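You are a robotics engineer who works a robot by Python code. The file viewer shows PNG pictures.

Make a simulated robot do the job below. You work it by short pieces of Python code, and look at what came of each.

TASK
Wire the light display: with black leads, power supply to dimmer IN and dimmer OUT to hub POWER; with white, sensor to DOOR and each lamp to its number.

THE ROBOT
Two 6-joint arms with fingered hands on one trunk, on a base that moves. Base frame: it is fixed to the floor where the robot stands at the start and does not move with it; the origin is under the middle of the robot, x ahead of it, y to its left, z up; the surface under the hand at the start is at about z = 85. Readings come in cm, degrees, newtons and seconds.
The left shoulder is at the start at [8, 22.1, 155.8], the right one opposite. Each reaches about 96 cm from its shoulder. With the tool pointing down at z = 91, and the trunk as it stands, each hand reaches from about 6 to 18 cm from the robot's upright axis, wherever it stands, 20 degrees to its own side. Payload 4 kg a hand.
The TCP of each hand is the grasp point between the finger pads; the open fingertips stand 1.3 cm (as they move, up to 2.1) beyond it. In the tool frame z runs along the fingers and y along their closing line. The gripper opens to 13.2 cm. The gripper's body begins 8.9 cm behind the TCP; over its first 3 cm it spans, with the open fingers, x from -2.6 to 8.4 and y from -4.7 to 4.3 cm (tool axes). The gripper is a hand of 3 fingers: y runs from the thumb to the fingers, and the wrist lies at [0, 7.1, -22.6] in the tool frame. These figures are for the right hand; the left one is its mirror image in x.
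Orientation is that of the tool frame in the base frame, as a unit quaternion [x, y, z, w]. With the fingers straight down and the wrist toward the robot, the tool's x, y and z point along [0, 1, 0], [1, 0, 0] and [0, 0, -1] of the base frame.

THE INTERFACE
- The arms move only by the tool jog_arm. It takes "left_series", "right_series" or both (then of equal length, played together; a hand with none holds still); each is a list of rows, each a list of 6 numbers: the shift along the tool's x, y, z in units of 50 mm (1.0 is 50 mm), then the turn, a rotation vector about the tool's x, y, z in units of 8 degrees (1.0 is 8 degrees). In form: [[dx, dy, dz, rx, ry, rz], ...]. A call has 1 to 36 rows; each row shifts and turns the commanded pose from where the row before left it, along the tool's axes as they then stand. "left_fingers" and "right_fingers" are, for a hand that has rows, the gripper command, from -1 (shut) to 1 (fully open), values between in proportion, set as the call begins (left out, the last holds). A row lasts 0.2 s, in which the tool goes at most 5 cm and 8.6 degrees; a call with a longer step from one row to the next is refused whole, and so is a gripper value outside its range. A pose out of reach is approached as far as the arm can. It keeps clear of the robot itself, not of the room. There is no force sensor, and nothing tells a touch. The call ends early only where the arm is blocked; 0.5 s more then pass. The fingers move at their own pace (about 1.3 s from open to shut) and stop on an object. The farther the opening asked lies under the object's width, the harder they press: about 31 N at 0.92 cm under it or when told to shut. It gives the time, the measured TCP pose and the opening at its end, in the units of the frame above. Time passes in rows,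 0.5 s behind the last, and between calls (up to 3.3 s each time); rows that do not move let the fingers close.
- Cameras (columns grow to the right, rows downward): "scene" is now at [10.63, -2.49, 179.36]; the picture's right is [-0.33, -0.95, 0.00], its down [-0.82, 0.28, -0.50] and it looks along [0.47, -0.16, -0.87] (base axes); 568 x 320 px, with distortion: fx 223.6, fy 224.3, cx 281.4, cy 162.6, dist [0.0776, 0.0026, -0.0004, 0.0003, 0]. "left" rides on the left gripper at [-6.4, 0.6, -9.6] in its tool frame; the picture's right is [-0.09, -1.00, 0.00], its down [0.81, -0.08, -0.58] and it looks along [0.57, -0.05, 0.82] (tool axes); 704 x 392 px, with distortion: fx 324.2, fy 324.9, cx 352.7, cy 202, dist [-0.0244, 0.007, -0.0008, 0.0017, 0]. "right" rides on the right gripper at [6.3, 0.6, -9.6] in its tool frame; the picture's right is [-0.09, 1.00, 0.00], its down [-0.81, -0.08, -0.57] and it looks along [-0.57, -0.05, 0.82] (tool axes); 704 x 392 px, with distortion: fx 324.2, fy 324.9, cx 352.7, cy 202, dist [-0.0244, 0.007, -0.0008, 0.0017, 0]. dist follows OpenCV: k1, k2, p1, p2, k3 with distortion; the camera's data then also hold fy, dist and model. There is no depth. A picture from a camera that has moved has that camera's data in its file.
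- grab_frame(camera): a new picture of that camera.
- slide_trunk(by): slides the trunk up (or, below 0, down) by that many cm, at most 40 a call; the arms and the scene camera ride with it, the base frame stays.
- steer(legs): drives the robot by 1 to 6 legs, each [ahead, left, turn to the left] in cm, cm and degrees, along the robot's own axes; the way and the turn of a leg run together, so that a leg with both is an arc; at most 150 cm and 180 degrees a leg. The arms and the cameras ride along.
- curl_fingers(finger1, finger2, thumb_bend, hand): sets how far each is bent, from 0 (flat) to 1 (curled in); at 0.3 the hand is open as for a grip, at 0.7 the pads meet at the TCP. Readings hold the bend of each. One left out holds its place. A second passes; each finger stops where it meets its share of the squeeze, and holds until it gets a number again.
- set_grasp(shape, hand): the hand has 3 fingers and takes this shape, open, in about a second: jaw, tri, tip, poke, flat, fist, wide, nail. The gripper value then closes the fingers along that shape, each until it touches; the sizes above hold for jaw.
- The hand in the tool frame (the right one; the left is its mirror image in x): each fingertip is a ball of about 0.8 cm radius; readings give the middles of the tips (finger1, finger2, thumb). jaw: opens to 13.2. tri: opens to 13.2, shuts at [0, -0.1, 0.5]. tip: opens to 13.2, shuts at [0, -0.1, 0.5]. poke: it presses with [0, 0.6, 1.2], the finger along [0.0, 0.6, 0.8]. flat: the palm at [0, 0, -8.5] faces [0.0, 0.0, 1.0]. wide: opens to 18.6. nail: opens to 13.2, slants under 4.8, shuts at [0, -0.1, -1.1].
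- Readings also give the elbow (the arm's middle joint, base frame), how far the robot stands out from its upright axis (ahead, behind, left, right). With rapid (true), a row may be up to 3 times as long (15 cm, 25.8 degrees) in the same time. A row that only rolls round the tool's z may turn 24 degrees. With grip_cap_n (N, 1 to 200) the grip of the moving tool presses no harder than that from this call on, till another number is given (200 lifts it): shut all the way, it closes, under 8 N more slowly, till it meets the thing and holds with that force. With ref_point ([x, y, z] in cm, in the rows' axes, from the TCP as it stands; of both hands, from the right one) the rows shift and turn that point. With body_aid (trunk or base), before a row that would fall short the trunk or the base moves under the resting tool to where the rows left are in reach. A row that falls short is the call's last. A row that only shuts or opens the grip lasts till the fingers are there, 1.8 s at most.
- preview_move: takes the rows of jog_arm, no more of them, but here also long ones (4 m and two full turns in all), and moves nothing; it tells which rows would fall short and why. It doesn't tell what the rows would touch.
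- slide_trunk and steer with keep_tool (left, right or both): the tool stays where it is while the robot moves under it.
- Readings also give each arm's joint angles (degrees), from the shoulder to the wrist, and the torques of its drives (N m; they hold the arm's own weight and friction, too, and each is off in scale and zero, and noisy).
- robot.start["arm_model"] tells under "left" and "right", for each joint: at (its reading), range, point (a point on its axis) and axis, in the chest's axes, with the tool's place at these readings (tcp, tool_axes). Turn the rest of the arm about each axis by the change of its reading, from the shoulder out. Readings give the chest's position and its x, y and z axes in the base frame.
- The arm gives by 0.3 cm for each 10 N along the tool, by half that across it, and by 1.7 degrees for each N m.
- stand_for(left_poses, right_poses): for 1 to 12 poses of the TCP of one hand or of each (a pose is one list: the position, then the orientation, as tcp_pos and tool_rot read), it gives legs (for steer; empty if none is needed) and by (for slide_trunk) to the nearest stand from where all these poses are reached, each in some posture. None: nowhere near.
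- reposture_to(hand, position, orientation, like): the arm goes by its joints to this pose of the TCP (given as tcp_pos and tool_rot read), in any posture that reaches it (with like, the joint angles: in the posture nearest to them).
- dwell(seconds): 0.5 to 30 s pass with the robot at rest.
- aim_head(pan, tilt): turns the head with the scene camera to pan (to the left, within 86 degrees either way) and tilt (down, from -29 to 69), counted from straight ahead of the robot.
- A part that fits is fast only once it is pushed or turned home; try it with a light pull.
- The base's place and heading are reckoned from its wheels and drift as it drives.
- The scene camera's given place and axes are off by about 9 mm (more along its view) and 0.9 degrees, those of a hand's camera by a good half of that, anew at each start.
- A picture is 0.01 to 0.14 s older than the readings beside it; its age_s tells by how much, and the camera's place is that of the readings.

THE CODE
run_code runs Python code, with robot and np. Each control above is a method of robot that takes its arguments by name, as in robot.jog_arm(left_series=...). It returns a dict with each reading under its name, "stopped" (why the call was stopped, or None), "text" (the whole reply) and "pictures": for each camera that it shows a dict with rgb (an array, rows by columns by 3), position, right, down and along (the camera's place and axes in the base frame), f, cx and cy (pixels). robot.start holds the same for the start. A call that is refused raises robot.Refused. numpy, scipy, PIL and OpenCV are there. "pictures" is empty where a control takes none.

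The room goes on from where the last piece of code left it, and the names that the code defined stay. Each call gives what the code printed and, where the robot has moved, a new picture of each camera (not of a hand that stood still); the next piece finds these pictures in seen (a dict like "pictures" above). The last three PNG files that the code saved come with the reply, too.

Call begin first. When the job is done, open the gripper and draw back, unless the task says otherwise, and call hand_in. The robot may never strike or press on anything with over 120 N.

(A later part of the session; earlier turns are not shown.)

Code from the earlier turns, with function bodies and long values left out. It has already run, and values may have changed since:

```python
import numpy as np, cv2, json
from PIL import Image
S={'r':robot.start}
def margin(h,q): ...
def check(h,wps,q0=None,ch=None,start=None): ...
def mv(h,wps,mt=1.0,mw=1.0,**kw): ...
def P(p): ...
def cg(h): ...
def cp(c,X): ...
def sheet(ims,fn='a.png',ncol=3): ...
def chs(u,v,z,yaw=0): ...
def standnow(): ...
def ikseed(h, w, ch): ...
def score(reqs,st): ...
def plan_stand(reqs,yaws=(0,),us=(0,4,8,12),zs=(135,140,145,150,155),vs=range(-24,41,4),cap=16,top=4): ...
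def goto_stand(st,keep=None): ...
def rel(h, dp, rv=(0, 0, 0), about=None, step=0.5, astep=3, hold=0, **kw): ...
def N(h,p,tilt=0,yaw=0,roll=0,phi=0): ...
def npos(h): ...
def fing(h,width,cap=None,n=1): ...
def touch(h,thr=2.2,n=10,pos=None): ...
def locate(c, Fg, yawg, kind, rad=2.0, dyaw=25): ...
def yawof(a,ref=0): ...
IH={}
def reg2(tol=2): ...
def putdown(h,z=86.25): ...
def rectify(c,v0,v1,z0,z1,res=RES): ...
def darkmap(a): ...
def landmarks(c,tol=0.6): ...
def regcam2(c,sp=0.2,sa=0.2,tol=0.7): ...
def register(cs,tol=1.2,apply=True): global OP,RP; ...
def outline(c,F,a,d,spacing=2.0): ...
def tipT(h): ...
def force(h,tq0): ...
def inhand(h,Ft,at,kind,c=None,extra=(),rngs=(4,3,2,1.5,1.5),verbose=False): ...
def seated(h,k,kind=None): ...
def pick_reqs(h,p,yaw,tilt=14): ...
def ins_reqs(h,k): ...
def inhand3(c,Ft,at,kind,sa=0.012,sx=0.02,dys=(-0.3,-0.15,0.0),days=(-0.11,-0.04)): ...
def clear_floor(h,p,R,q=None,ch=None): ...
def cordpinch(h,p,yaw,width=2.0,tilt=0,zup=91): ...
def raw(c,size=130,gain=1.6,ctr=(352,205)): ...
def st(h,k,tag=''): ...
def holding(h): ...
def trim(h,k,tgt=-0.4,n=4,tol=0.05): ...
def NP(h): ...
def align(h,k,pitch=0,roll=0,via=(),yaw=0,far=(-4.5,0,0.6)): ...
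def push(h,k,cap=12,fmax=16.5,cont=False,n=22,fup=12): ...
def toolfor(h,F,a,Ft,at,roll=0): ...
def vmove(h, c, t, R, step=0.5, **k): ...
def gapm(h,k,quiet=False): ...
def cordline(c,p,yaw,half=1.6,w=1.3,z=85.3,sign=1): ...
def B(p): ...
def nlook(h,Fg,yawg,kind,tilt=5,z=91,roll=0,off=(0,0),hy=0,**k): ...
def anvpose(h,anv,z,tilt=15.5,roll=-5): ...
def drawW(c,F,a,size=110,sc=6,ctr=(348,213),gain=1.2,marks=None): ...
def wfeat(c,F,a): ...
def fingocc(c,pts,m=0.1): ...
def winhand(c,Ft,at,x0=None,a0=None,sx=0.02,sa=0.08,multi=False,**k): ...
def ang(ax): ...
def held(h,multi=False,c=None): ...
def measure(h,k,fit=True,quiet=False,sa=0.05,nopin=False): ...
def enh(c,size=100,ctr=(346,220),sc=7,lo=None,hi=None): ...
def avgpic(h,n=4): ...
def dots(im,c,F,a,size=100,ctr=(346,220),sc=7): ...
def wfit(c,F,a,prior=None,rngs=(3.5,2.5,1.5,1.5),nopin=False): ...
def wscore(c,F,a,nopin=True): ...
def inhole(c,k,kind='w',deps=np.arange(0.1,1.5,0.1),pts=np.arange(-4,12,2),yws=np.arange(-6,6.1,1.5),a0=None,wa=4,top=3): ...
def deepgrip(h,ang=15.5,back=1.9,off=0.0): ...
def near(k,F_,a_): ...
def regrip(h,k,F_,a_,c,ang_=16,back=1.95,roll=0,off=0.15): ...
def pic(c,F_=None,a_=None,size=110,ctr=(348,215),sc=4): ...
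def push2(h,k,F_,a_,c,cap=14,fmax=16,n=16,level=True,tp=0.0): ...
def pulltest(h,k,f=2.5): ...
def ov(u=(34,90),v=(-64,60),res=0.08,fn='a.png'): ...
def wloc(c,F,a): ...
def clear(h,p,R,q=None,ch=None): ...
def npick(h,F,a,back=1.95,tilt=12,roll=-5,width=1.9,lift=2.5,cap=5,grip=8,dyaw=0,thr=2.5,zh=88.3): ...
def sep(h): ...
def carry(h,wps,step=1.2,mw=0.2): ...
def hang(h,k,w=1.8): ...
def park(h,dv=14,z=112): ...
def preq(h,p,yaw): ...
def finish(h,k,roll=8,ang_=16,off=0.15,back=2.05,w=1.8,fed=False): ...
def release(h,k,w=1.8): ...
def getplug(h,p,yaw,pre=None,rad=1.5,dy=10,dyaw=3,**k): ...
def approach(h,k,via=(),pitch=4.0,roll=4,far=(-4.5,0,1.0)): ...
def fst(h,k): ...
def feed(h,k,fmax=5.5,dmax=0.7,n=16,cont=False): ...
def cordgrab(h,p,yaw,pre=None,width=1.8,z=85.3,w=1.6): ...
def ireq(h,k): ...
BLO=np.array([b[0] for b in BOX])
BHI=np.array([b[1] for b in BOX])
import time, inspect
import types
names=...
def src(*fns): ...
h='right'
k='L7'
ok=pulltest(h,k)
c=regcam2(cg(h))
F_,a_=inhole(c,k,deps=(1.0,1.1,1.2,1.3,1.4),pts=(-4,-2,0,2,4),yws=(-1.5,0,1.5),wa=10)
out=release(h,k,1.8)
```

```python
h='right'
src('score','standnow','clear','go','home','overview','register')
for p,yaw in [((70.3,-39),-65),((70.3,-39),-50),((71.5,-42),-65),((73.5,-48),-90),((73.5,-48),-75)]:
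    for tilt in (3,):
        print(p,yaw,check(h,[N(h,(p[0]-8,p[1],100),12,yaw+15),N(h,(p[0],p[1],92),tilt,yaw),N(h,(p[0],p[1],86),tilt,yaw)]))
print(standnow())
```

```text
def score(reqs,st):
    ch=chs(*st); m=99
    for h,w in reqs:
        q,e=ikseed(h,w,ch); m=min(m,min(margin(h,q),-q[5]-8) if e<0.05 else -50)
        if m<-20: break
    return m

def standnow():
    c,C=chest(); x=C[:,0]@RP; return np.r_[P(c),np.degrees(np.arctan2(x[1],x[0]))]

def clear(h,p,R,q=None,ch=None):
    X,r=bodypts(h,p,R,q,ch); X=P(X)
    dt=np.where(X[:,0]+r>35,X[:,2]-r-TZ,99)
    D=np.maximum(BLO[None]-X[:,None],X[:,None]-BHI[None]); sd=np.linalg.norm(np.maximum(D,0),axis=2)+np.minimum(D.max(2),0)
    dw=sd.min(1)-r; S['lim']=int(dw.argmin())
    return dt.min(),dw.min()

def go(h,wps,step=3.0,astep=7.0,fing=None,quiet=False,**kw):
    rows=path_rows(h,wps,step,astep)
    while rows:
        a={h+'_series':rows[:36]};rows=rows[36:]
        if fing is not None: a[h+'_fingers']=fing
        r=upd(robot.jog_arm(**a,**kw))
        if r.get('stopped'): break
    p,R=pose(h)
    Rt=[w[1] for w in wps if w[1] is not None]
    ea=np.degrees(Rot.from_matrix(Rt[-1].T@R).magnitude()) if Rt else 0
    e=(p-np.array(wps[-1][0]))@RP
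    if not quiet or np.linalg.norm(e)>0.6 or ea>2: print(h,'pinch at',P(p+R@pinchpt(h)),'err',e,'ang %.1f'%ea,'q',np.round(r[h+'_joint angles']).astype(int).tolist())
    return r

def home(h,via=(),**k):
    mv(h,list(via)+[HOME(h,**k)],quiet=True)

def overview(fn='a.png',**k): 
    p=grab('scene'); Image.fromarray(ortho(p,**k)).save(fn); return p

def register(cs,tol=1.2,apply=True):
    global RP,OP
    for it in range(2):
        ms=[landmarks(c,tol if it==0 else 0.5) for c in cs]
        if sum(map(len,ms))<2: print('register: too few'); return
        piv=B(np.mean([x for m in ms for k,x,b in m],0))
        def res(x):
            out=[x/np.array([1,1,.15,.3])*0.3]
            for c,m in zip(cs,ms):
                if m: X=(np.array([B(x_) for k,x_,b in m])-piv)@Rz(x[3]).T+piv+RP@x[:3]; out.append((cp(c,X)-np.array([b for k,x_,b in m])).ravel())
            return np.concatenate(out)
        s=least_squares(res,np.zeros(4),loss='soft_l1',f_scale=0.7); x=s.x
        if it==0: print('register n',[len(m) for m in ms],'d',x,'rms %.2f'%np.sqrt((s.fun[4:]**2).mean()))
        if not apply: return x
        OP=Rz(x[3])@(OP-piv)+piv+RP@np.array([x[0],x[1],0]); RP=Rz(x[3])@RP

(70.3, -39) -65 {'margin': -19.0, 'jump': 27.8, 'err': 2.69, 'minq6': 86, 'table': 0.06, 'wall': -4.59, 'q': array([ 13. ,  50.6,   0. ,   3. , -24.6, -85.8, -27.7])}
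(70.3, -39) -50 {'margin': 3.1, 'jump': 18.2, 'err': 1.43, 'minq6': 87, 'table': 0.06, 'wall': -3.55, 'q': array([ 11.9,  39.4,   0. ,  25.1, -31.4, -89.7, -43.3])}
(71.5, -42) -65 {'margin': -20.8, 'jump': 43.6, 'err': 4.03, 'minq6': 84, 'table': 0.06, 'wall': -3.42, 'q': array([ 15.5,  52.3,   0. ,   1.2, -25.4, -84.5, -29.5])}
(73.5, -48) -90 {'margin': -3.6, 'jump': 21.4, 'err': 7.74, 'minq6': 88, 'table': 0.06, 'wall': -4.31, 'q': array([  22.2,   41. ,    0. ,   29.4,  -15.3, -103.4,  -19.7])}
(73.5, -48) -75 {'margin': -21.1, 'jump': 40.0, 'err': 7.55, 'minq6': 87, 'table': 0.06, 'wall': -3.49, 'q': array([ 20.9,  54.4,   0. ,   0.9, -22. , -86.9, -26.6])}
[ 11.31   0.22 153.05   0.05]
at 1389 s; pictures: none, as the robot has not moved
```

```python
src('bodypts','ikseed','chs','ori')
print(BLO,BHI)
res=[]
for p in [(70.2,-38.5),(71.5,-42),(72.8,-44.5)]:
  for yaw in (-35,-50,-65):
    for tilt,roll in ((3,0),(10,0),(3,10),(3,-10)):
        w=N(h,(p[0],p[1],86),tilt,yaw,roll); best=None
        for v in range(-24,13,6):
            for z in (138,144,150):
                ch=chs(12,v,z,0); q,e=ikseed(h,w,ch)
                if e<0.05:
                    m=min(margin(h,q),-q[5]-8); cl=clear(h,w[0],w[1],q,ch)
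                    s=min(m,12)/4+min(cl[1],3)
                    if best is None or s>best[0]: best=(round(s,1),round(m),round(cl[1],1),v,z,S['lim'])
        print(p,yaw,tilt,roll,best)
```

```text
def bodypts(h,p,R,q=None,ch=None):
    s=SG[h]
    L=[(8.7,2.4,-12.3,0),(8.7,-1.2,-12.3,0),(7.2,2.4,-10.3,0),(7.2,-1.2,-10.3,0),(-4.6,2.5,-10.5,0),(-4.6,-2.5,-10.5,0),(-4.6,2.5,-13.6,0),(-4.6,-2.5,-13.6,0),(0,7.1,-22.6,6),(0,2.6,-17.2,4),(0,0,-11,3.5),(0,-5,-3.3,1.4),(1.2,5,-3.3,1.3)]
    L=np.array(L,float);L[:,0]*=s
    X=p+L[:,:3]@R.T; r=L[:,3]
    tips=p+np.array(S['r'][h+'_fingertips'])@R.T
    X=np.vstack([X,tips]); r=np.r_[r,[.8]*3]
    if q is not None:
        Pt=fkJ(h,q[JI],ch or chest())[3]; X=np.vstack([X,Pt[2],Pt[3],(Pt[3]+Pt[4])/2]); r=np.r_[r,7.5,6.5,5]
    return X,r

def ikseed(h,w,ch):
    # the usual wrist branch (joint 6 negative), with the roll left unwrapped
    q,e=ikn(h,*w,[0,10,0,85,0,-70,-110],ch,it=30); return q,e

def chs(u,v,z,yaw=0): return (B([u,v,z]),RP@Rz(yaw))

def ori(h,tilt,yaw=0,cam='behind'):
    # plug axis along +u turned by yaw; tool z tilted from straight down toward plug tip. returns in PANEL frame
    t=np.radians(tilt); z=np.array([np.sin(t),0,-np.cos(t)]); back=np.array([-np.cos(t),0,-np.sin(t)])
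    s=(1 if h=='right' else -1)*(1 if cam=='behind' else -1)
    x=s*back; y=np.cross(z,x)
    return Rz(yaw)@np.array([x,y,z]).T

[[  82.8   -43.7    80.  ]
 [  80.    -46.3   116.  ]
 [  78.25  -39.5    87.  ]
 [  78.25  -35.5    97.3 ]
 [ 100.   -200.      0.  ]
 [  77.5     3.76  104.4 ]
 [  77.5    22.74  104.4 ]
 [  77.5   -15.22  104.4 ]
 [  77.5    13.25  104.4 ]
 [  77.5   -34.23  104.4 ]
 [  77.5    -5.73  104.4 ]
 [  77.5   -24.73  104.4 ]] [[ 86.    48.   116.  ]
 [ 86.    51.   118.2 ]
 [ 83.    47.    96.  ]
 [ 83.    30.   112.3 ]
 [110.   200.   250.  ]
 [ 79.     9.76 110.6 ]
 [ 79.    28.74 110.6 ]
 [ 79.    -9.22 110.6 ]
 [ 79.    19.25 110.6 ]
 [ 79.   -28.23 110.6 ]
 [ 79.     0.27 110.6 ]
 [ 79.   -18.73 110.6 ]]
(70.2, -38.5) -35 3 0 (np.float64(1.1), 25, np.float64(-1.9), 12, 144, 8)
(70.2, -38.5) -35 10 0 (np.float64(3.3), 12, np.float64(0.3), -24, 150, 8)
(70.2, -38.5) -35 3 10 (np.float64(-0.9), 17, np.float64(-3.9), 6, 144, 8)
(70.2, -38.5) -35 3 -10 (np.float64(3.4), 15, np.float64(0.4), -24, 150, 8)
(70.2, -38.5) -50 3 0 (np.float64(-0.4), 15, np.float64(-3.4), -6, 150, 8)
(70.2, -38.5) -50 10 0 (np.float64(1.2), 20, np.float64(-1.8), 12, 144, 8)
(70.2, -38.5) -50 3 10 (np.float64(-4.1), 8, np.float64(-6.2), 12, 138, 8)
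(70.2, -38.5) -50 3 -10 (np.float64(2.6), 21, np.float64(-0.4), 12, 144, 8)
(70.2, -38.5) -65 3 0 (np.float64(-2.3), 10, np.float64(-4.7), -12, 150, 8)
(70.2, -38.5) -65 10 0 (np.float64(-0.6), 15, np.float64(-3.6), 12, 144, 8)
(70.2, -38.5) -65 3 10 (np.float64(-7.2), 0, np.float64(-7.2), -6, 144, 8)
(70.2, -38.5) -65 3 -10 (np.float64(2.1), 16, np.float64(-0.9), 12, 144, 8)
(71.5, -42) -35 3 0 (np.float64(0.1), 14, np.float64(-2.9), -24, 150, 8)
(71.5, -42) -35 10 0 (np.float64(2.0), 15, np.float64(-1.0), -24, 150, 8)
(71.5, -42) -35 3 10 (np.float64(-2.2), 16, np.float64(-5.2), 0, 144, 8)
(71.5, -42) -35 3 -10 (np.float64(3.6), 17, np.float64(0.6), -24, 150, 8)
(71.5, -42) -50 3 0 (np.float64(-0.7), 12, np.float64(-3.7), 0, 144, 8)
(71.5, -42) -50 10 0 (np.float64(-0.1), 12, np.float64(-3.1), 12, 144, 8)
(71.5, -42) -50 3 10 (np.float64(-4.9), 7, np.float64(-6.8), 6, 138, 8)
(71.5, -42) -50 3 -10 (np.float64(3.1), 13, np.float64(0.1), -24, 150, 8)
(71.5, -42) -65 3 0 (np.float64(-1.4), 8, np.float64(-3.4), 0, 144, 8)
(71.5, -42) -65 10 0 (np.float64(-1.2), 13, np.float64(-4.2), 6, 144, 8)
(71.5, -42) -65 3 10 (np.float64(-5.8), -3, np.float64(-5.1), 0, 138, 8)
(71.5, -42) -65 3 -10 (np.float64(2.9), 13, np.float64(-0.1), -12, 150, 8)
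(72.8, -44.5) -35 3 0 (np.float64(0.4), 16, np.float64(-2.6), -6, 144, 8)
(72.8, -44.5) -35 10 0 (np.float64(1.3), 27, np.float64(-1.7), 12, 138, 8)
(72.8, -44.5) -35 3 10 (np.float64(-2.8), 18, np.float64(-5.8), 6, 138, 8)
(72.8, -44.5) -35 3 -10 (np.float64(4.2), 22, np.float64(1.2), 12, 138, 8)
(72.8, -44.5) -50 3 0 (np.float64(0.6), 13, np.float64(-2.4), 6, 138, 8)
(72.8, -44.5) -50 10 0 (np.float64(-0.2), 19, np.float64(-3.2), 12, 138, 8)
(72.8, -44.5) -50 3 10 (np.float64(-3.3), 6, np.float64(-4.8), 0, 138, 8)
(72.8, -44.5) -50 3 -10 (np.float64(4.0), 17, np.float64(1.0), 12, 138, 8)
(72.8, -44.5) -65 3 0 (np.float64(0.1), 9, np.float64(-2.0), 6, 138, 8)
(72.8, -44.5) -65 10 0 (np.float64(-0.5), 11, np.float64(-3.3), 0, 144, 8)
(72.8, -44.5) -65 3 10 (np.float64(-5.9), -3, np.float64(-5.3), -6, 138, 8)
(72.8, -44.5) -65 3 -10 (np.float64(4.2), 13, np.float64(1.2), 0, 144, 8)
at 1389 s; pictures: none, as the robot has not moved
```

```python
def standsearch(h,w,us=(12,),vs=range(-24,37,4),zs=(132,136,140,144,148,152),top=3):
    o=[]
    for u in us:
      for v in vs:
        for z in zs:
            ch=chs(u,v,z,0); q,e=ikseed(h,w,ch)
            if e<0.05:
                m=min(margin(h,q),-q[5]-8); cl=clear(h,w[0],w[1],q,ch)
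                o.append((round(float(min(m,12)/4+min(cl[1],3)),1),round(m),round(float(cl[1]),1),(u,v,z),S['lim']))
    o.sort(reverse=True); return o[:top]
for yaw in (-55,-70,-85):
    for tilt,roll in ((7,-2),(7,-6),(7,-10)):
        print(yaw,tilt,roll,standsearch(h,N(h,(73.3,-48,86),tilt,yaw,roll)))
```

```text
-55 7 -2 [(2.8, 16, -0.2, (12, 8, 136), 8), (2.8, 16, -0.2, (12, -4, 144), 8), (2.8, 15, -0.2, (12, 12, 132), 8)]
-55 7 -6 [(4.0, 17, 1.0, (12, 4, 140), 8), (4.0, 17, 1.0, (12, -12, 148), 8), (4.0, 16, 1.0, (12, 8, 136), 8)]
-55 7 -10 [(5.3, 21, 2.3, (12, 0, 144), 8), (5.3, 21, 2.3, (12, -8, 148), 8), (5.3, 18, 2.3, (12, 4, 140), 8)]
-70 7 -2 [(0.6, 9, -1.6, (12, -8, 144), 8), (0.5, 9, -1.6, (12, 0, 140), 8), (-0.1, 6, -1.6, (12, 4, 136), 8)]
-70 7 -6 [(2.8, 12, -0.2, (12, -4, 144), 8), (2.8, 12, -0.2, (12, -16, 148), 8), (2.7, 12, -0.2, (12, 8, 136), 8)]
-70 7 -10 [(4.3, 16, 1.3, (12, 0, 144), 8), (4.3, 15, 1.3, (12, -8, 148), 8), (4.3, 14, 1.3, (12, -12, 148), 8)]
-85 7 -2 [(-1.4, 4, -2.5, (12, -12, 144), 8), (-1.8, 2, -2.5, (12, 4, 136), 8), (-2.0, 2, -2.5, (12, -4, 140), 8)]
-85 7 -6 [(1.4, 10, -1.0, (12, -20, 148), 8), (1.2, 9, -1.0, (12, -24, 148), 8), (0.8, 7, -1.0, (12, -16, 148), 8)]
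-85 7 -10 [(3.6, 13, 0.6, (12, -12, 148), 8), (3.2, 10, 0.6, (12, 4, 140), 8), (3.1, 10, 0.6, (12, -16, 148), 8)]
at 1389 s; pictures: none, as the robot has not moved
```

```python
goto_stand((12,0,145,0)); register([cg(h)],tol=1.5)
wps=[N(h,(62,-46,99),12,-25,-5),N(h,(70,-47,93),7,-60,-10),N(h,(72.5,-47.5,91),7,-62,-12)]
print(check(h,wps))
mv(h,wps,fing=-1+2.3/6.6,grip_cap_n=30)
c=regcam2(cg(h)); print(len(c['m']))
F,a=locate(c,(73.5,-50.3),-90,'w',rad=1.8,dyaw=10); print(S['fit'])
sheet([pic(c,F,a,ctr=tuple(cp(c,F-a)[0].astype(int)),size=90,sc=5)],'a.png',1)
```

```text
stand [ 11.24   0.4  145.08   0.06] [52.5, 29.0, 46.6, 52.5]
register n [17] d [ 0.35 -0.33 -0.03  0.09] rms 1.58
{'margin': 6.3, 'jump': 7.4, 'err': 0.0, 'minq6': 89, 'table': 4.89, 'wall': 1.0, 'q': array([  22.4,   36.9,    0. ,   52.4,  -25.7, -102.6,  -50.1])}
right pinch at [ 72.48 -46.96  89.28] err [-0.13  0.02 -0.12] ang 0.2 q [22, 36, 0, 55, -26, -104, -51]
no landmarks
0
fit inliers [(83, 106)] bias [0.01] 
located [ 73.69 -48.94  85.67] yaw -91.0 score 0.24
[(83, 106)]
at 1394 s; pictures: scene, right, left, a.png
```

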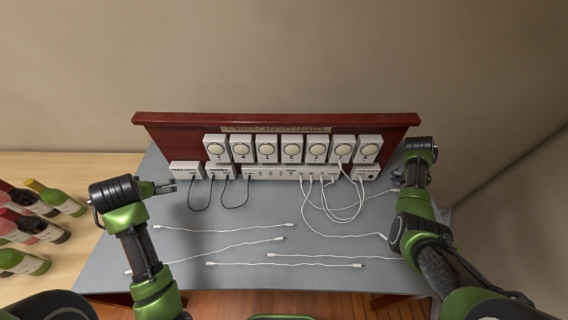

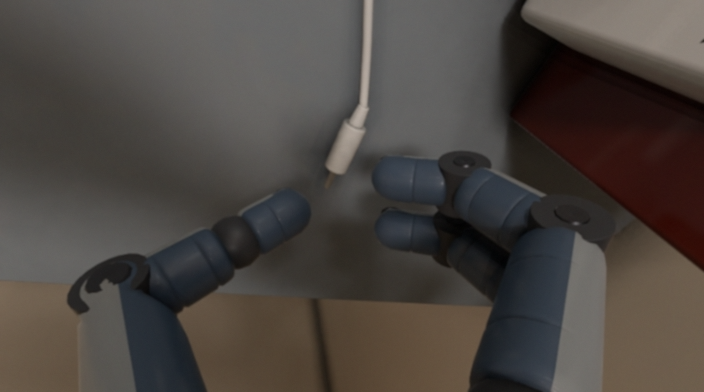

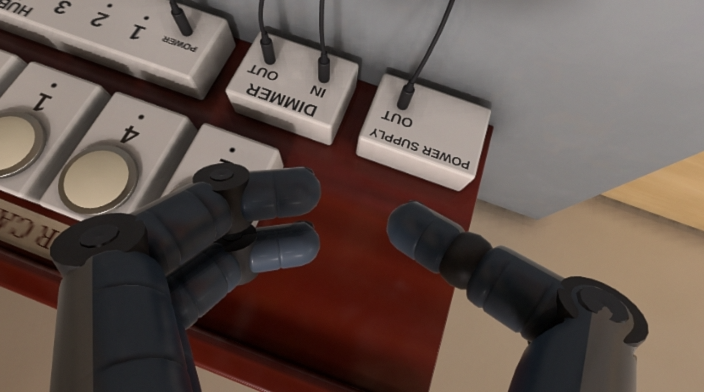

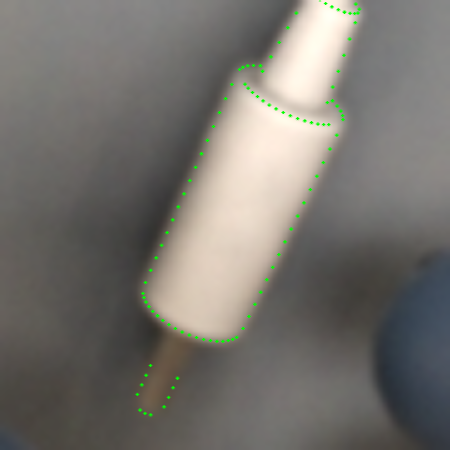

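```python
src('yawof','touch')
g=P(F-a*1.7)
for yw,rl in ((-66,-11),(-66,-13),(-72,-13)):
    print(yw,rl,check(h,[N(h,(g[0],g[1],88.3),7,yw,rl),N(h,(g[0],g[1],86),7,yw,rl)]))
print(yawof(a,30))
```

```text
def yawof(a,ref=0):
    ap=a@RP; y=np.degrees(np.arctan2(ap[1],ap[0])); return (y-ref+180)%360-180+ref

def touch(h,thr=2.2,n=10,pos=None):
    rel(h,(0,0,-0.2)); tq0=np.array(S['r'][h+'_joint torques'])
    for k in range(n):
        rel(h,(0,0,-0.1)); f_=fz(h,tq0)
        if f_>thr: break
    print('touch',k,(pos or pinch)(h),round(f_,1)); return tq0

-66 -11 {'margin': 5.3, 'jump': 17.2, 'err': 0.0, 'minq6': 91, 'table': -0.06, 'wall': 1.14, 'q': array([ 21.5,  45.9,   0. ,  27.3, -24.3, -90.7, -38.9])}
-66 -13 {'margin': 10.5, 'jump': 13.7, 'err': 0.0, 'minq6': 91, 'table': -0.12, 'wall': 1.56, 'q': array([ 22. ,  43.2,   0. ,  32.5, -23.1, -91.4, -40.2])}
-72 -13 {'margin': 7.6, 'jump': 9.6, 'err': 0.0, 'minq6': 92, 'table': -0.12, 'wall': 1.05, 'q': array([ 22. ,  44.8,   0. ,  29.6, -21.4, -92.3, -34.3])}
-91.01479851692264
at 1394 s; pictures: none, as the robot has not moved
```

```python
ims=npick(h,F,a,back=1.9,tilt=7,roll=-12,dyaw=23,lift=1.0,thr=3.0,width=2.0); sheet(ims,'a.png',3); print(sep(h))
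```

```text
touch 3 [ 73.71 -47.01  86.24] 3.6
pre [-1.74 -0.86 -0.36] [-0.92 -0.39  0.02] lifted [-1.74 -0.24 -0.77] [-0.99 -0.11 -0.1 ] [(51, 67)] [5, 18, 5, 6, 9, 6, 0, 1, 1] [[1.17, 1.06, -1.09], [-1.21, 1.04, -0.98], [0.01, -1.06, -1.3]]
2.1100000000000003
at 1401 s; pictures: scene, right, a.png
```

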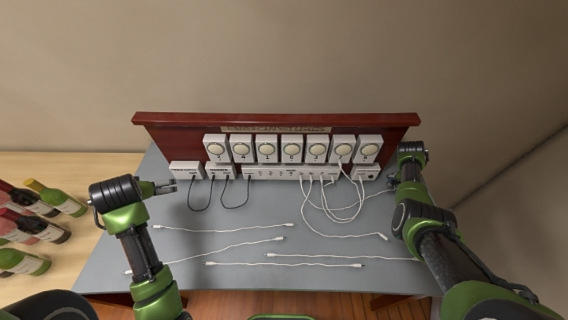

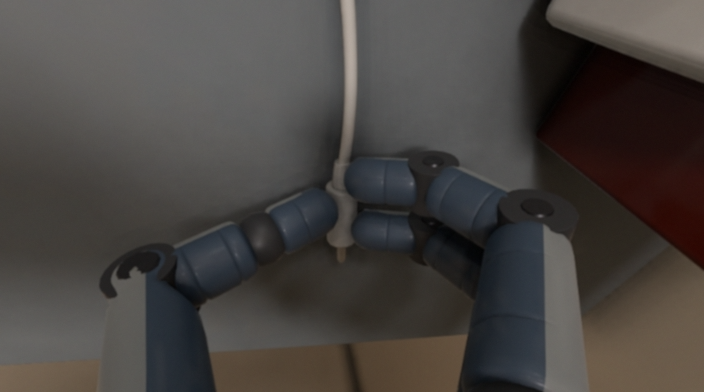

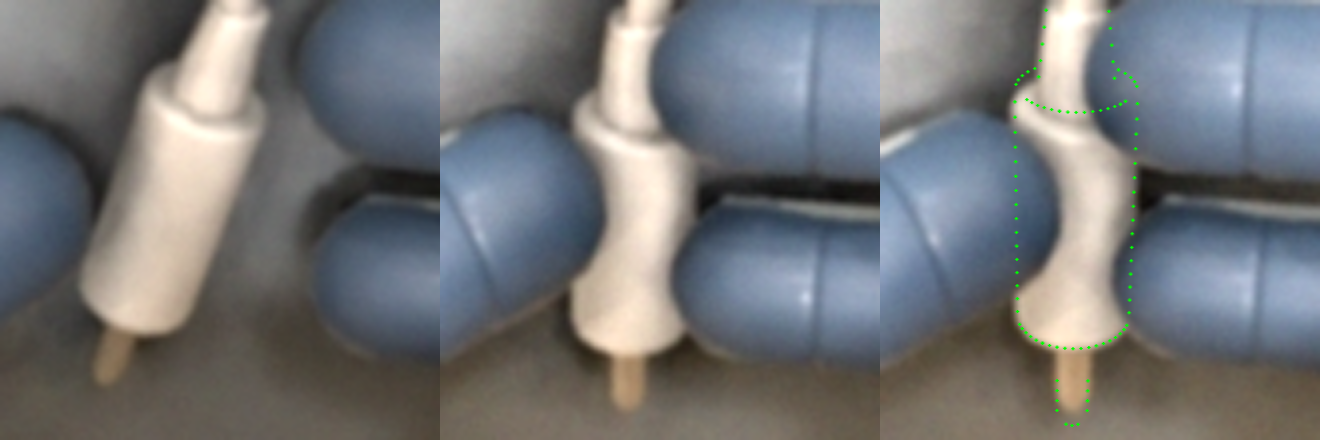

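```python
carry(h,[N(h,(68,-46.5,87.2),7,-66,-10),N(h,(62,-45.5,87.0),7,-60,-2)],step=1.0)
putdown(h,86.3)
c=cg(h)
F,a=locate(c,(63,-47.2),-62,'w',rad=1.8,dyaw=25); print(S['fit'])
sheet([pic(c,F,a,ctr=tuple(cp(c,F-a)[0].astype(int)),size=90,sc=5)],'a.png',1)
```

```text
sep [2.03, 1.83]
fit inliers [(79, 98)] bias [0.22] 
located [ 62.87 -47.79  85.67] yaw -77.6 score 0.24
[(79, 98)]
at 1408 s; pictures: scene, right, a.png
```

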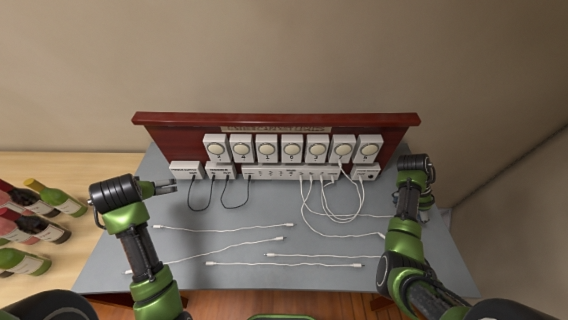

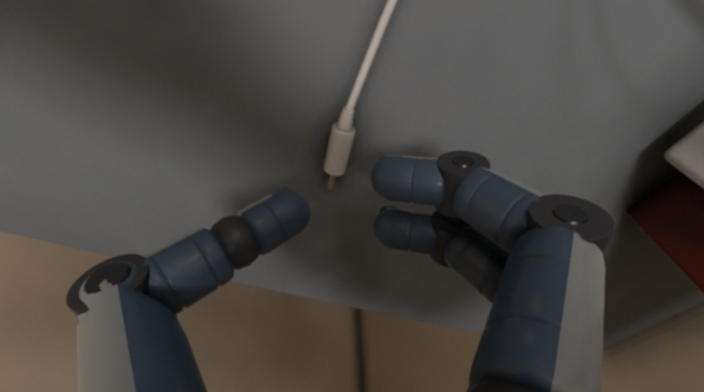

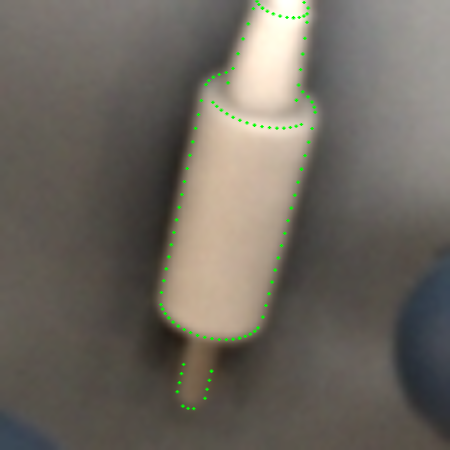

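```python
rel(h,(0,0,4),step=2)
print(score(preq(h,(62.5,-46),-75),standnow()),score(ireq(h,'L5'),standnow()))
st=plan_stand(preq(h,(62.5,-46),-75)+ireq(h,'L5'),us=(9,12),zs=(142,145,148,151,154),vs=range(-24,21,3),cap=14)
```

```text
-6.291557024935386 22.92943603013201
now [ 10.91   0.87 145.    -0.04] -6 [(9, (12, 12, 148, 0)), (8, (12, 3, 154, 0)), (8, (12, 15, 145, 0)), (7, (12, 6, 151, 0))]
at 1408 s; pictures: scene
```

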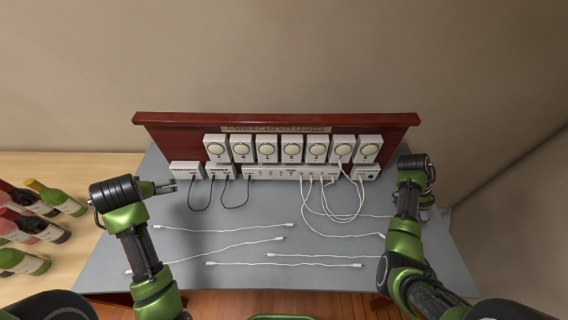

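```python
for s_ in [(11,1,153,0),(11,1,154,0),(11,1,155,0),(11,4,152,0),(11,4,153,0)]:
    print(s_,round(score(preq(h,(62.5,-46),-75),s_)),round(score(ireq(h,'L5'),s_)))
goto_stand((11.5,4,152.5,0)); register([cg('left')],tol=1.5)
print(npos(h))
ok=getplug(h,(62.9,-47.8),-77.6,pre=[N(h,(62.5,-46,99),10,-65)],rad=2.0)
```

```text
(11, 1, 153, 0) 7 33
(11, 1, 154, 0) 7 34
(11, 1, 155, 0) -2 35
(11, 4, 152, 0) 8 34
(11, 4, 153, 0) 4 35
stand [ 11.66   3.93 152.44  -0.03] [62.1, 29.0, 46.6, 50.9]
register n [25] d [-0.16  0.31  0.13  0.01] rms 2.02
[ 62.83 -42.67  98.83]
Traceback (most recent call last):
  File "code253", line 5, in <module>
    ok=getplug(h,(62.9,-47.8),-77.6,pre=[N(h,(62.5,-46,99),10,-65)],rad=2.0)
  File "code220", line 3, in getplug
    if pre: mv(h,pre,quiet=True)
            ~~^^^^^^^^^^^^^^^^^^
  File "code24", line 32, in mv
    if c['margin']<1 or c['err']>0.1 or c['jump']>35 or c['table']<mt or c['wall']<mw: raise RuntimeError('path check failed %s'%c)
                                                                                       ^^^^^^^^^^^^^^^^^^^^^^^^^^^^^^^^^^^^^^^^^^^^
RuntimeError: path check failed {'margin': 0.1, 'jump': 3.0, 'err': 0.0, 'minq6': 115, 'table': 12.93, 'wall': 6.76, 'q': array([  23.8,   23.1,    0. ,   74.1,  -39. , -114.6,  -56.4])}
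at 1411 s; pictures: scene, right, left
```

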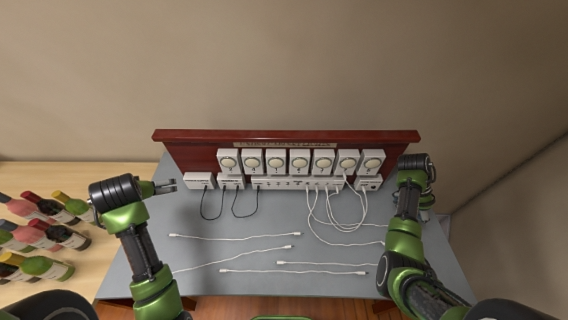

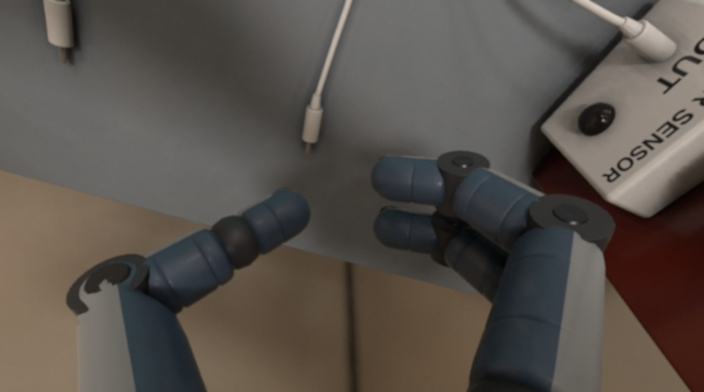

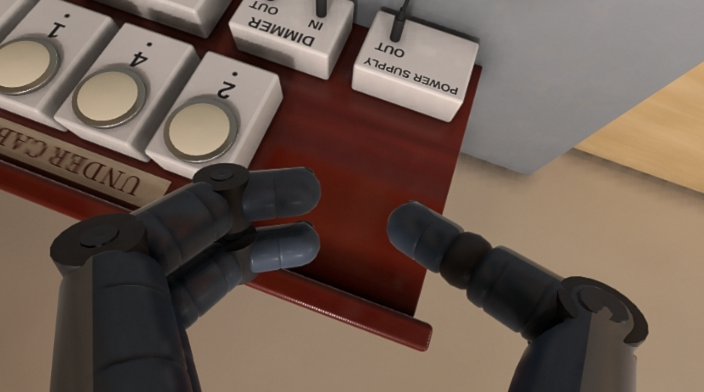

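```python
print(check(h,[N(h,(62.5,-45.5,93),7,-62)]))
mv(h,[N(h,(62.5,-45.5,93),7,-62)],quiet=True)
ok=getplug(h,(62.9,-47.8),-77.6,rad=1.5)
```

```text
{'margin': 2.7, 'jump': 5.9, 'err': 0.0, 'minq6': 106, 'table': 7.01, 'wall': 5.7, 'q': array([  23.9,   24.4,    0. ,   62.4,  -36. , -106.3,  -53.8])}
fit inliers [(77, 100)] bias [0.22] 
located [ 62.86 -48.25  85.67] yaw -77.9 score 0.24
touch 6 [ 62.56 -46.27  86.09] 3.9
pre [-1.92 -0.12 -0.42] [-0.99 -0.04  0.12] lifted [-1.89 -0.25 -0.35] [-0.98 -0.08  0.16] [(61, 78)] [4, 16, 11, 4, 10, 6, 2, 4, 4] [[1.22, 1.03, -1.18], [-1.23, 1.05, -1.11], [-0.01, -1.24, -1.27]]
sep 2.28
at 1424 s; pictures: scene, right, a.png
```

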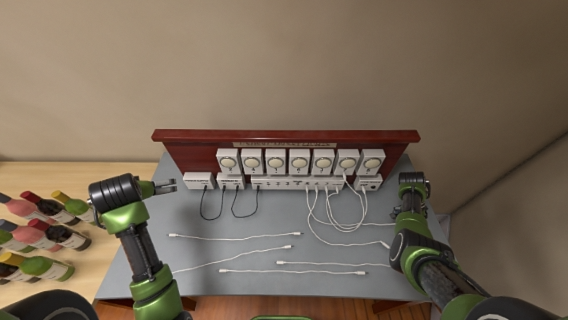

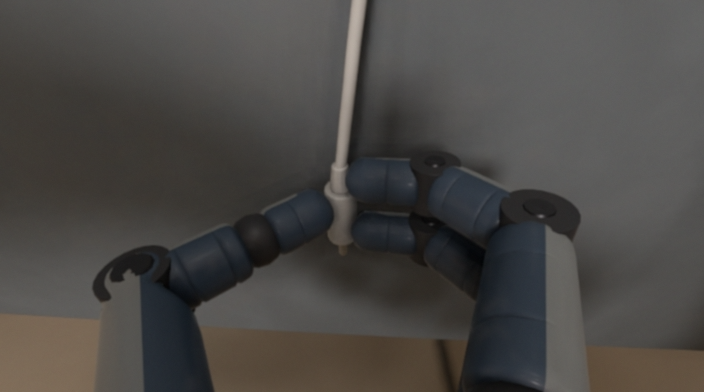

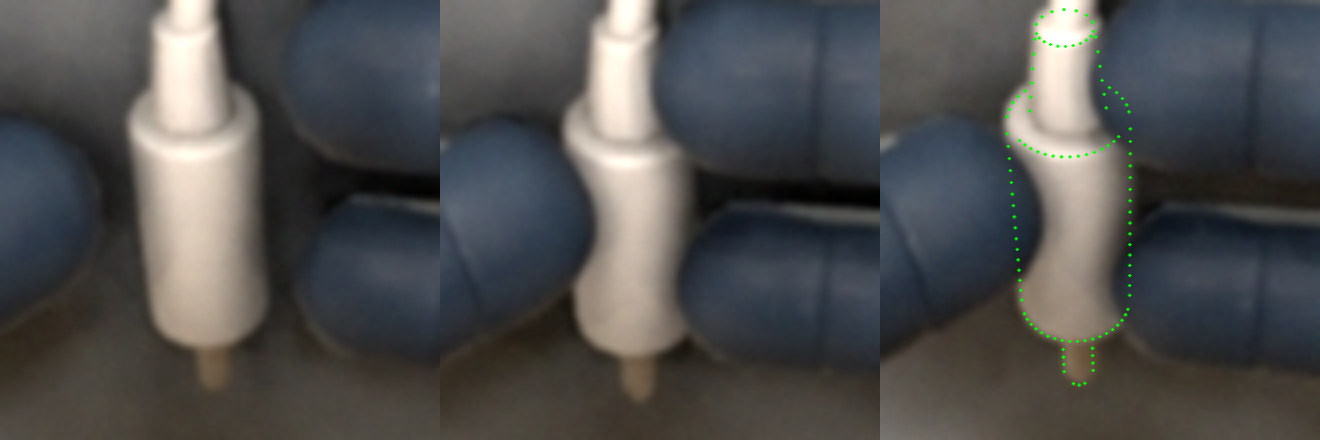

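```python
k='L5'
ok=approach(h,k,via=[N(h,(59,-43,90),10,-50),N(h,(60,-37,95),12,-15),N(h,(66,-32,100),13,3)],pitch=4,roll=0); print(ok)
```

```text
[2.28, 2.28, 2.28, 1.29]
Traceback (most recent call last):
  File "code255", line 2, in <module>
    ok=approach(h,k,via=[N(h,(59,-43,90),10,-50),N(h,(60,-37,95),12,-15),N(h,(66,-32,100),13,3)],pitch=4,roll=0); print(ok)
  File "code221", line 2, in approach
    carry(h,list(via)+[plugpose(h,PH[k]+far,roll,0,pitch),plugpose(h,PH[k]+[-1.8,0,0.3],roll,0,pitch)])
    ~~~~~^^^^^^^^^^^^^^^^^^^^^^^^^^^^^^^^^^^^^^^^^^^^^^^^^^^^^^^^^^^^^^^^^^^^^^^^^^^^^^^^^^^^^^^^^^^^^^
  File "code209", line 7, in carry
    if not holding(h): print(s); raise RuntimeError('plug lost')
                                 ^^^^^^^^^^^^^^^^^^^^^^^^^^^^^^^
RuntimeError: plug lost
at 1433 s; pictures: scene, right
```

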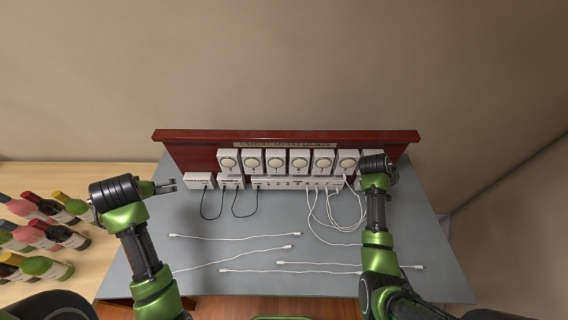

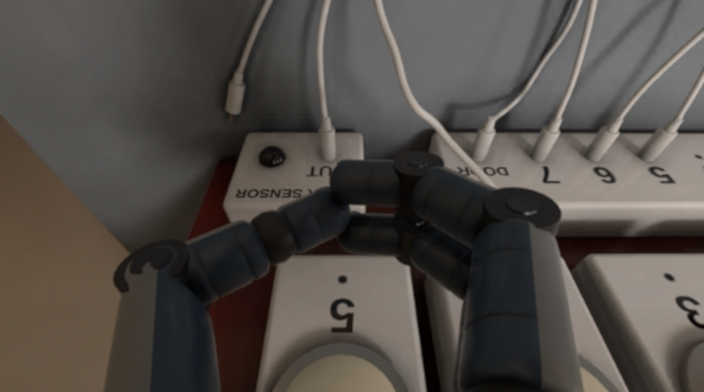

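```python
fing(h,2.3,cap=30); rel(h,(-10,0,2),step=2.5); c1=regcam2(cg(h)); Image.fromarray(c1['rgb']).resize((1408,784),Image.LANCZOS).save('b.png')
park(h,dv=24,z=112); ov(u=(40,84),v=(-60,12),res=0.05)
```

```text
at 1437 s; pictures: scene, right, b.png, a.png
```

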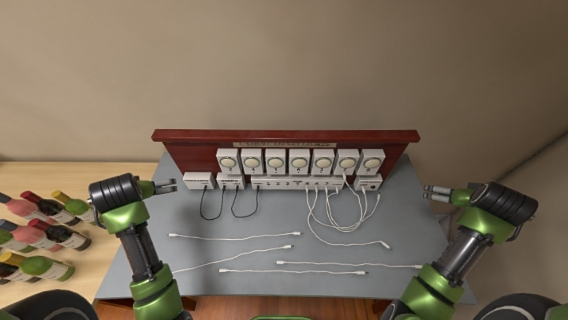

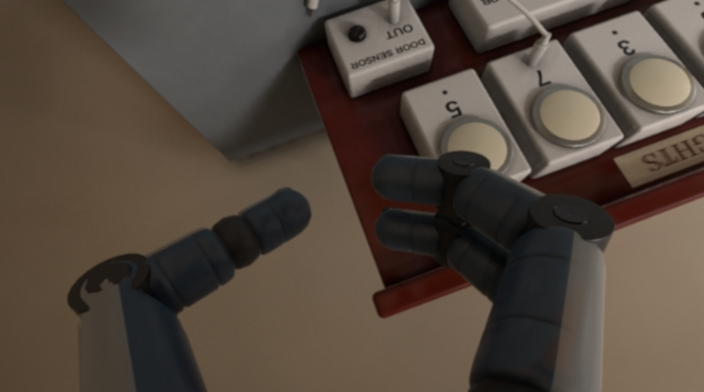

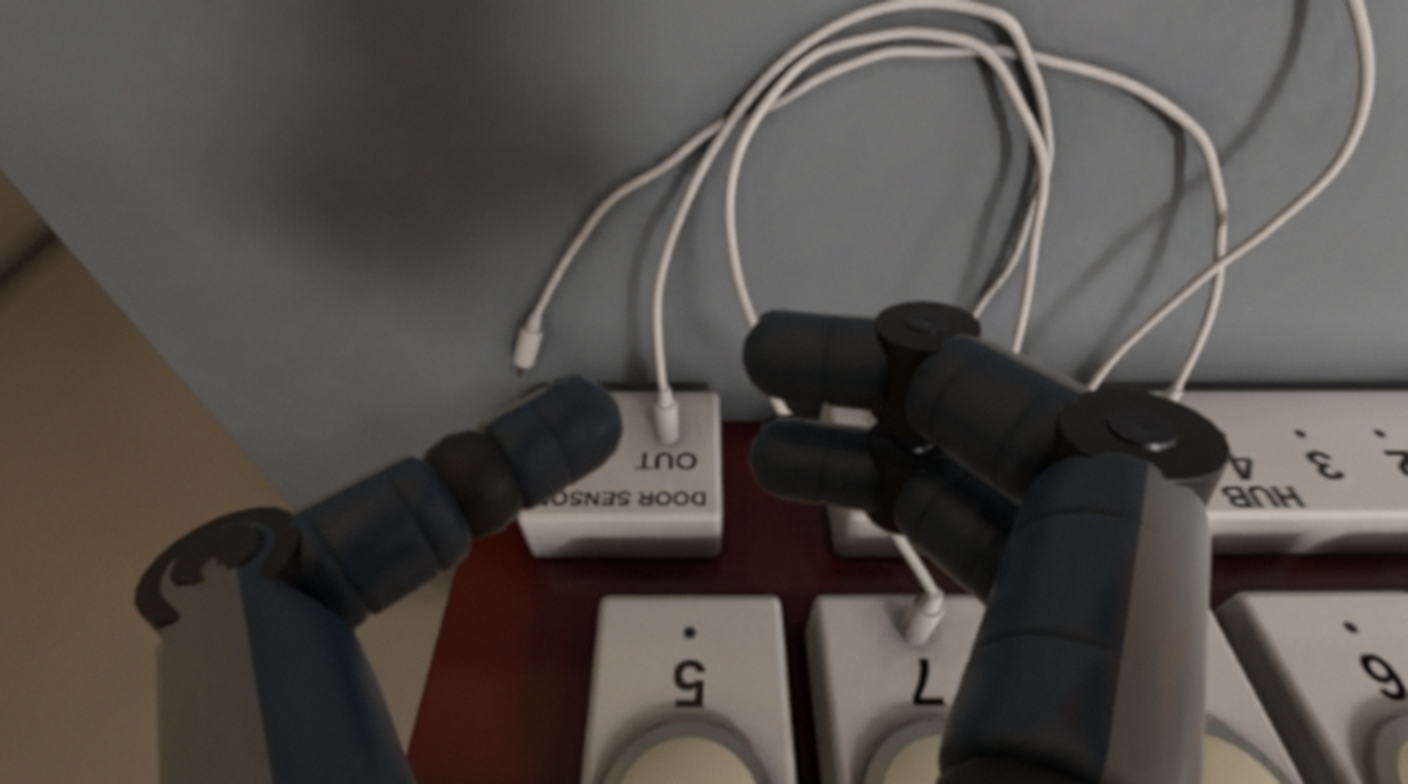

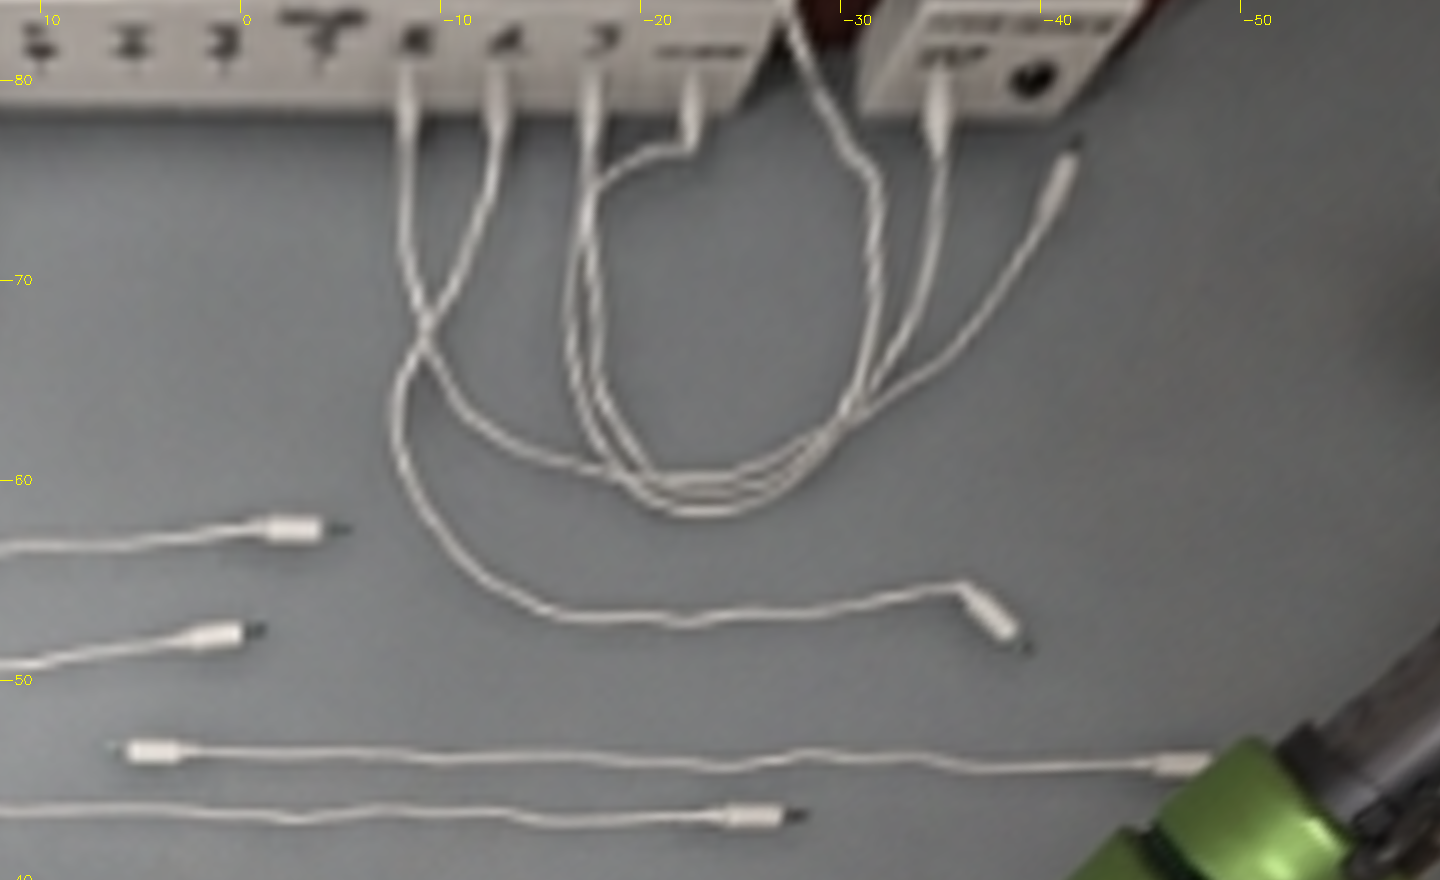

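```python
for p,yaw,tilt,roll in [((70.3,-38.5),-33,6,-4),((70.3,-38.5),-25,6,-4),((69,-37.7),-30,4,-3)]:
    print(p,yaw,standsearch(h,N(h,(p[0],p[1],86),tilt,yaw,roll),vs=(-4,0,4,8),zs=(138,141,144,147,150),top=4))
for s_ in [(11.6,4,144,0),(11.6,4,147,0)]:
    print([round(score([(h,N(h,p,t,y))],s_)) for p,t,y in [((60,-36,88),6,-25),((48,-27,89),6,-10),((48,-27,97),10,-10),((60,-38,88),6,-40)]])
```

```text
(70.3, -38.5) -33 [(3.0, 28, 0.0, (12, 8, 147), 8), (3.0, 26, 0.0, (12, 4, 150), 8), (3.0, 26, 0.0, (12, 0, 150), 8), (3.0, 25, 0.0, (12, 4, 147), 8)]
(70.3, -38.5) -25 [(3.9, 32, 0.9, (12, 8, 147), 8), (3.9, 30, 0.9, (12, 0, 150), 8), (3.9, 29, 0.9, (12, 4, 150), 8), (3.9, 29, 0.9, (12, 4, 147), 8)]
(69, -37.7) -30 [(3.8, 28, 0.8, (12, 4, 150), 8), (3.8, 27, 0.8, (12, 8, 147), 8), (3.8, 25, 0.8, (12, 8, 150), 8), (3.8, 25, 0.8, (12, 0, 150), 8)]
[15, 16, 9, 8]
[19, 20, 13, 12]
at 1437 s; pictures: none, as the robot has not moved
```

```python
goto_stand((standnow()[0],standnow()[1],148,0))
mv(h,[N(h,(60,-40,100),14,-15),N(h,(68.5,-37.5,92),7,-26,-3)],fing=-1+2.3/6.6,grip_cap_n=30,quiet=True,mw=0.5)
c=regcam2(cg(h)); print(len(c['m'])); q,yw=cordline(c,(69,-37.5),-33,w=1.4)
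```

```text
stand [ 11.63   3.68 148.06  -0.04] [52.6, 29.0, 46.6, 56.9]
2
cord at [ 69.49 -36.74  85.3 ] yaw -35.5 res 0.02 contrast 40
at 1440 s; pictures: scene, right, left
```

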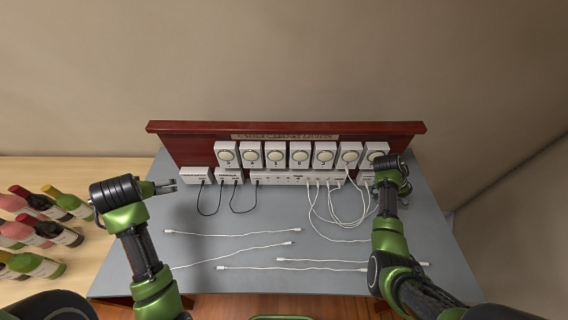

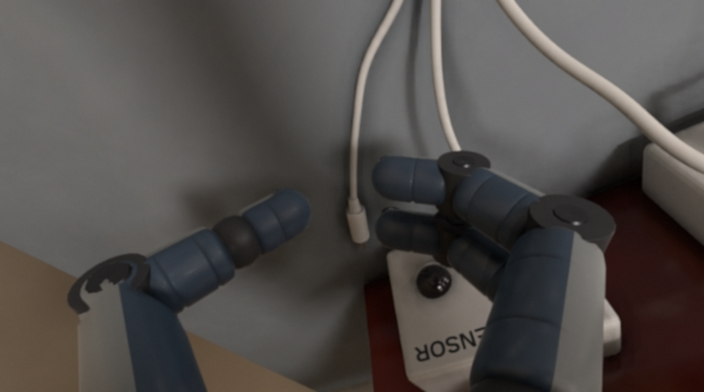

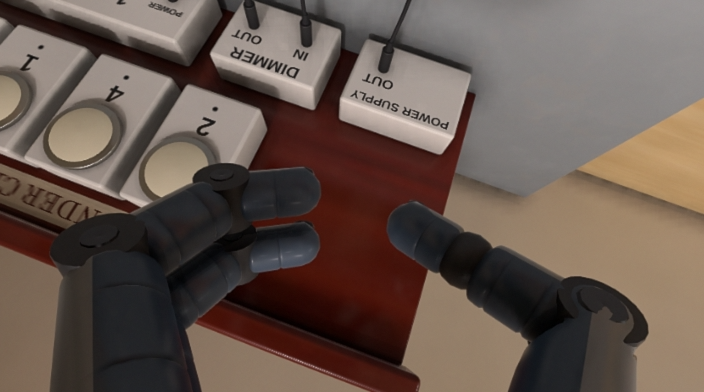

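```python
def cordpinch(h,p,yaw,width=2.0,tilt=0,zup=91,roll=0,mw=0.3,cap=5):
    mv(h,[N(h,(p[0],p[1],zup),tilt,yaw,roll),N(h,(p[0],p[1],88.0),tilt,yaw,roll)],mt=0,fing=-1+width/6.6,quiet=True,mw=mw,grip_cap_n=30)
    c=cg(h); e=np.array([p[0],p[1],0])-P(c['t']+c['R']@NP(h)); rel(h,(e[0],e[1],86.5+0.021*tilt-npos(h)[2]),step=0.7); S['pre']=cg(h)
    touch(h,pos=npos); fing(h,0,cap=cap); rel(h,(0,0,1.6),step=0.8); print(S['r'][h+'_width'],S['r'][h+'_fingertips'])
print(check(h,[N(h,(q[0],q[1],90),5,-27,-4),N(h,(q[0],q[1],86),5,-27,-4)]))
cordpinch(h,q,-27,width=1.5,tilt=5,zup=90,roll=-4,mw=0.2)
Image.fromarray(S['pre']['rgb']).save('a.png')
```

```text
{'margin': 20.9, 'jump': 9.0, 'err': 0.0, 'minq6': 88, 'table': 0.15, 'wall': 1.12, 'q': array([ 13.8,  25.1,   0. ,  57.5, -36. , -88. , -71.8])}
touch 3 [ 69.43 -36.94  86.03] 2.6
0.0 [[1.2, 0.49, -0.94], [-1.19, 0.4, -1.03], [-0.01, -0.47, -1.17]]
at 1447 s; pictures: scene, right, a.png
```

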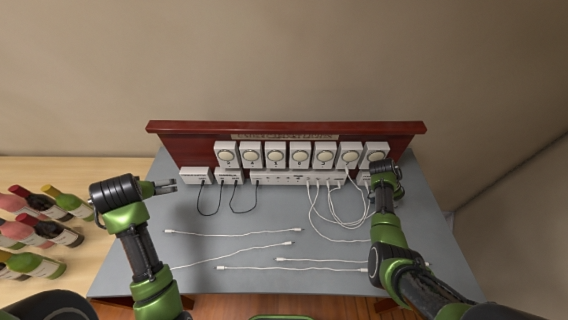

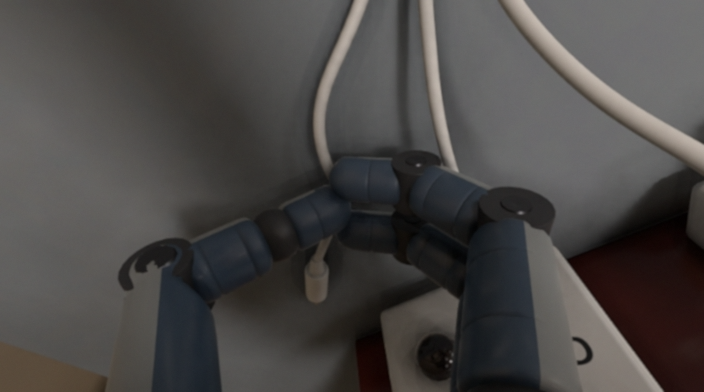

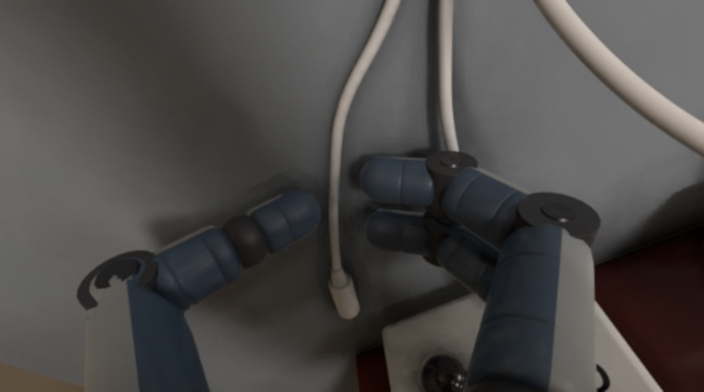

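```python
fing(h,0,cap=10)
wps=[N(h,(60,-38,88.5),8,-20,-2),N(h,(51,-33,91),10,-10),N(h,(44,-27,93),10,-5)]
print(check(h,wps), check(h,wps+[N(h,(40,-22,93),8,0)]))
mv(h,wps,step=1.5,quiet=True); ov(u=(34,84),v=(-60,12),res=0.05)
```

```text
{'margin': 23.4, 'jump': 6.7, 'err': 0.0, 'minq6': 87, 'table': 1.76, 'wall': 4.02, 'q': array([  3.1, -25.2,   0. , 123.6, -40.3, -90. , -87.6])} {'margin': 19.2, 'jump': 6.7, 'err': 0.0, 'minq6': 87, 'table': 1.76, 'wall': 4.02, 'q': array([-11.2, -31.2,   0. , 127.3, -40.8, -95.8, -80.4])}
at 1453 s; pictures: scene, right, a.png
```

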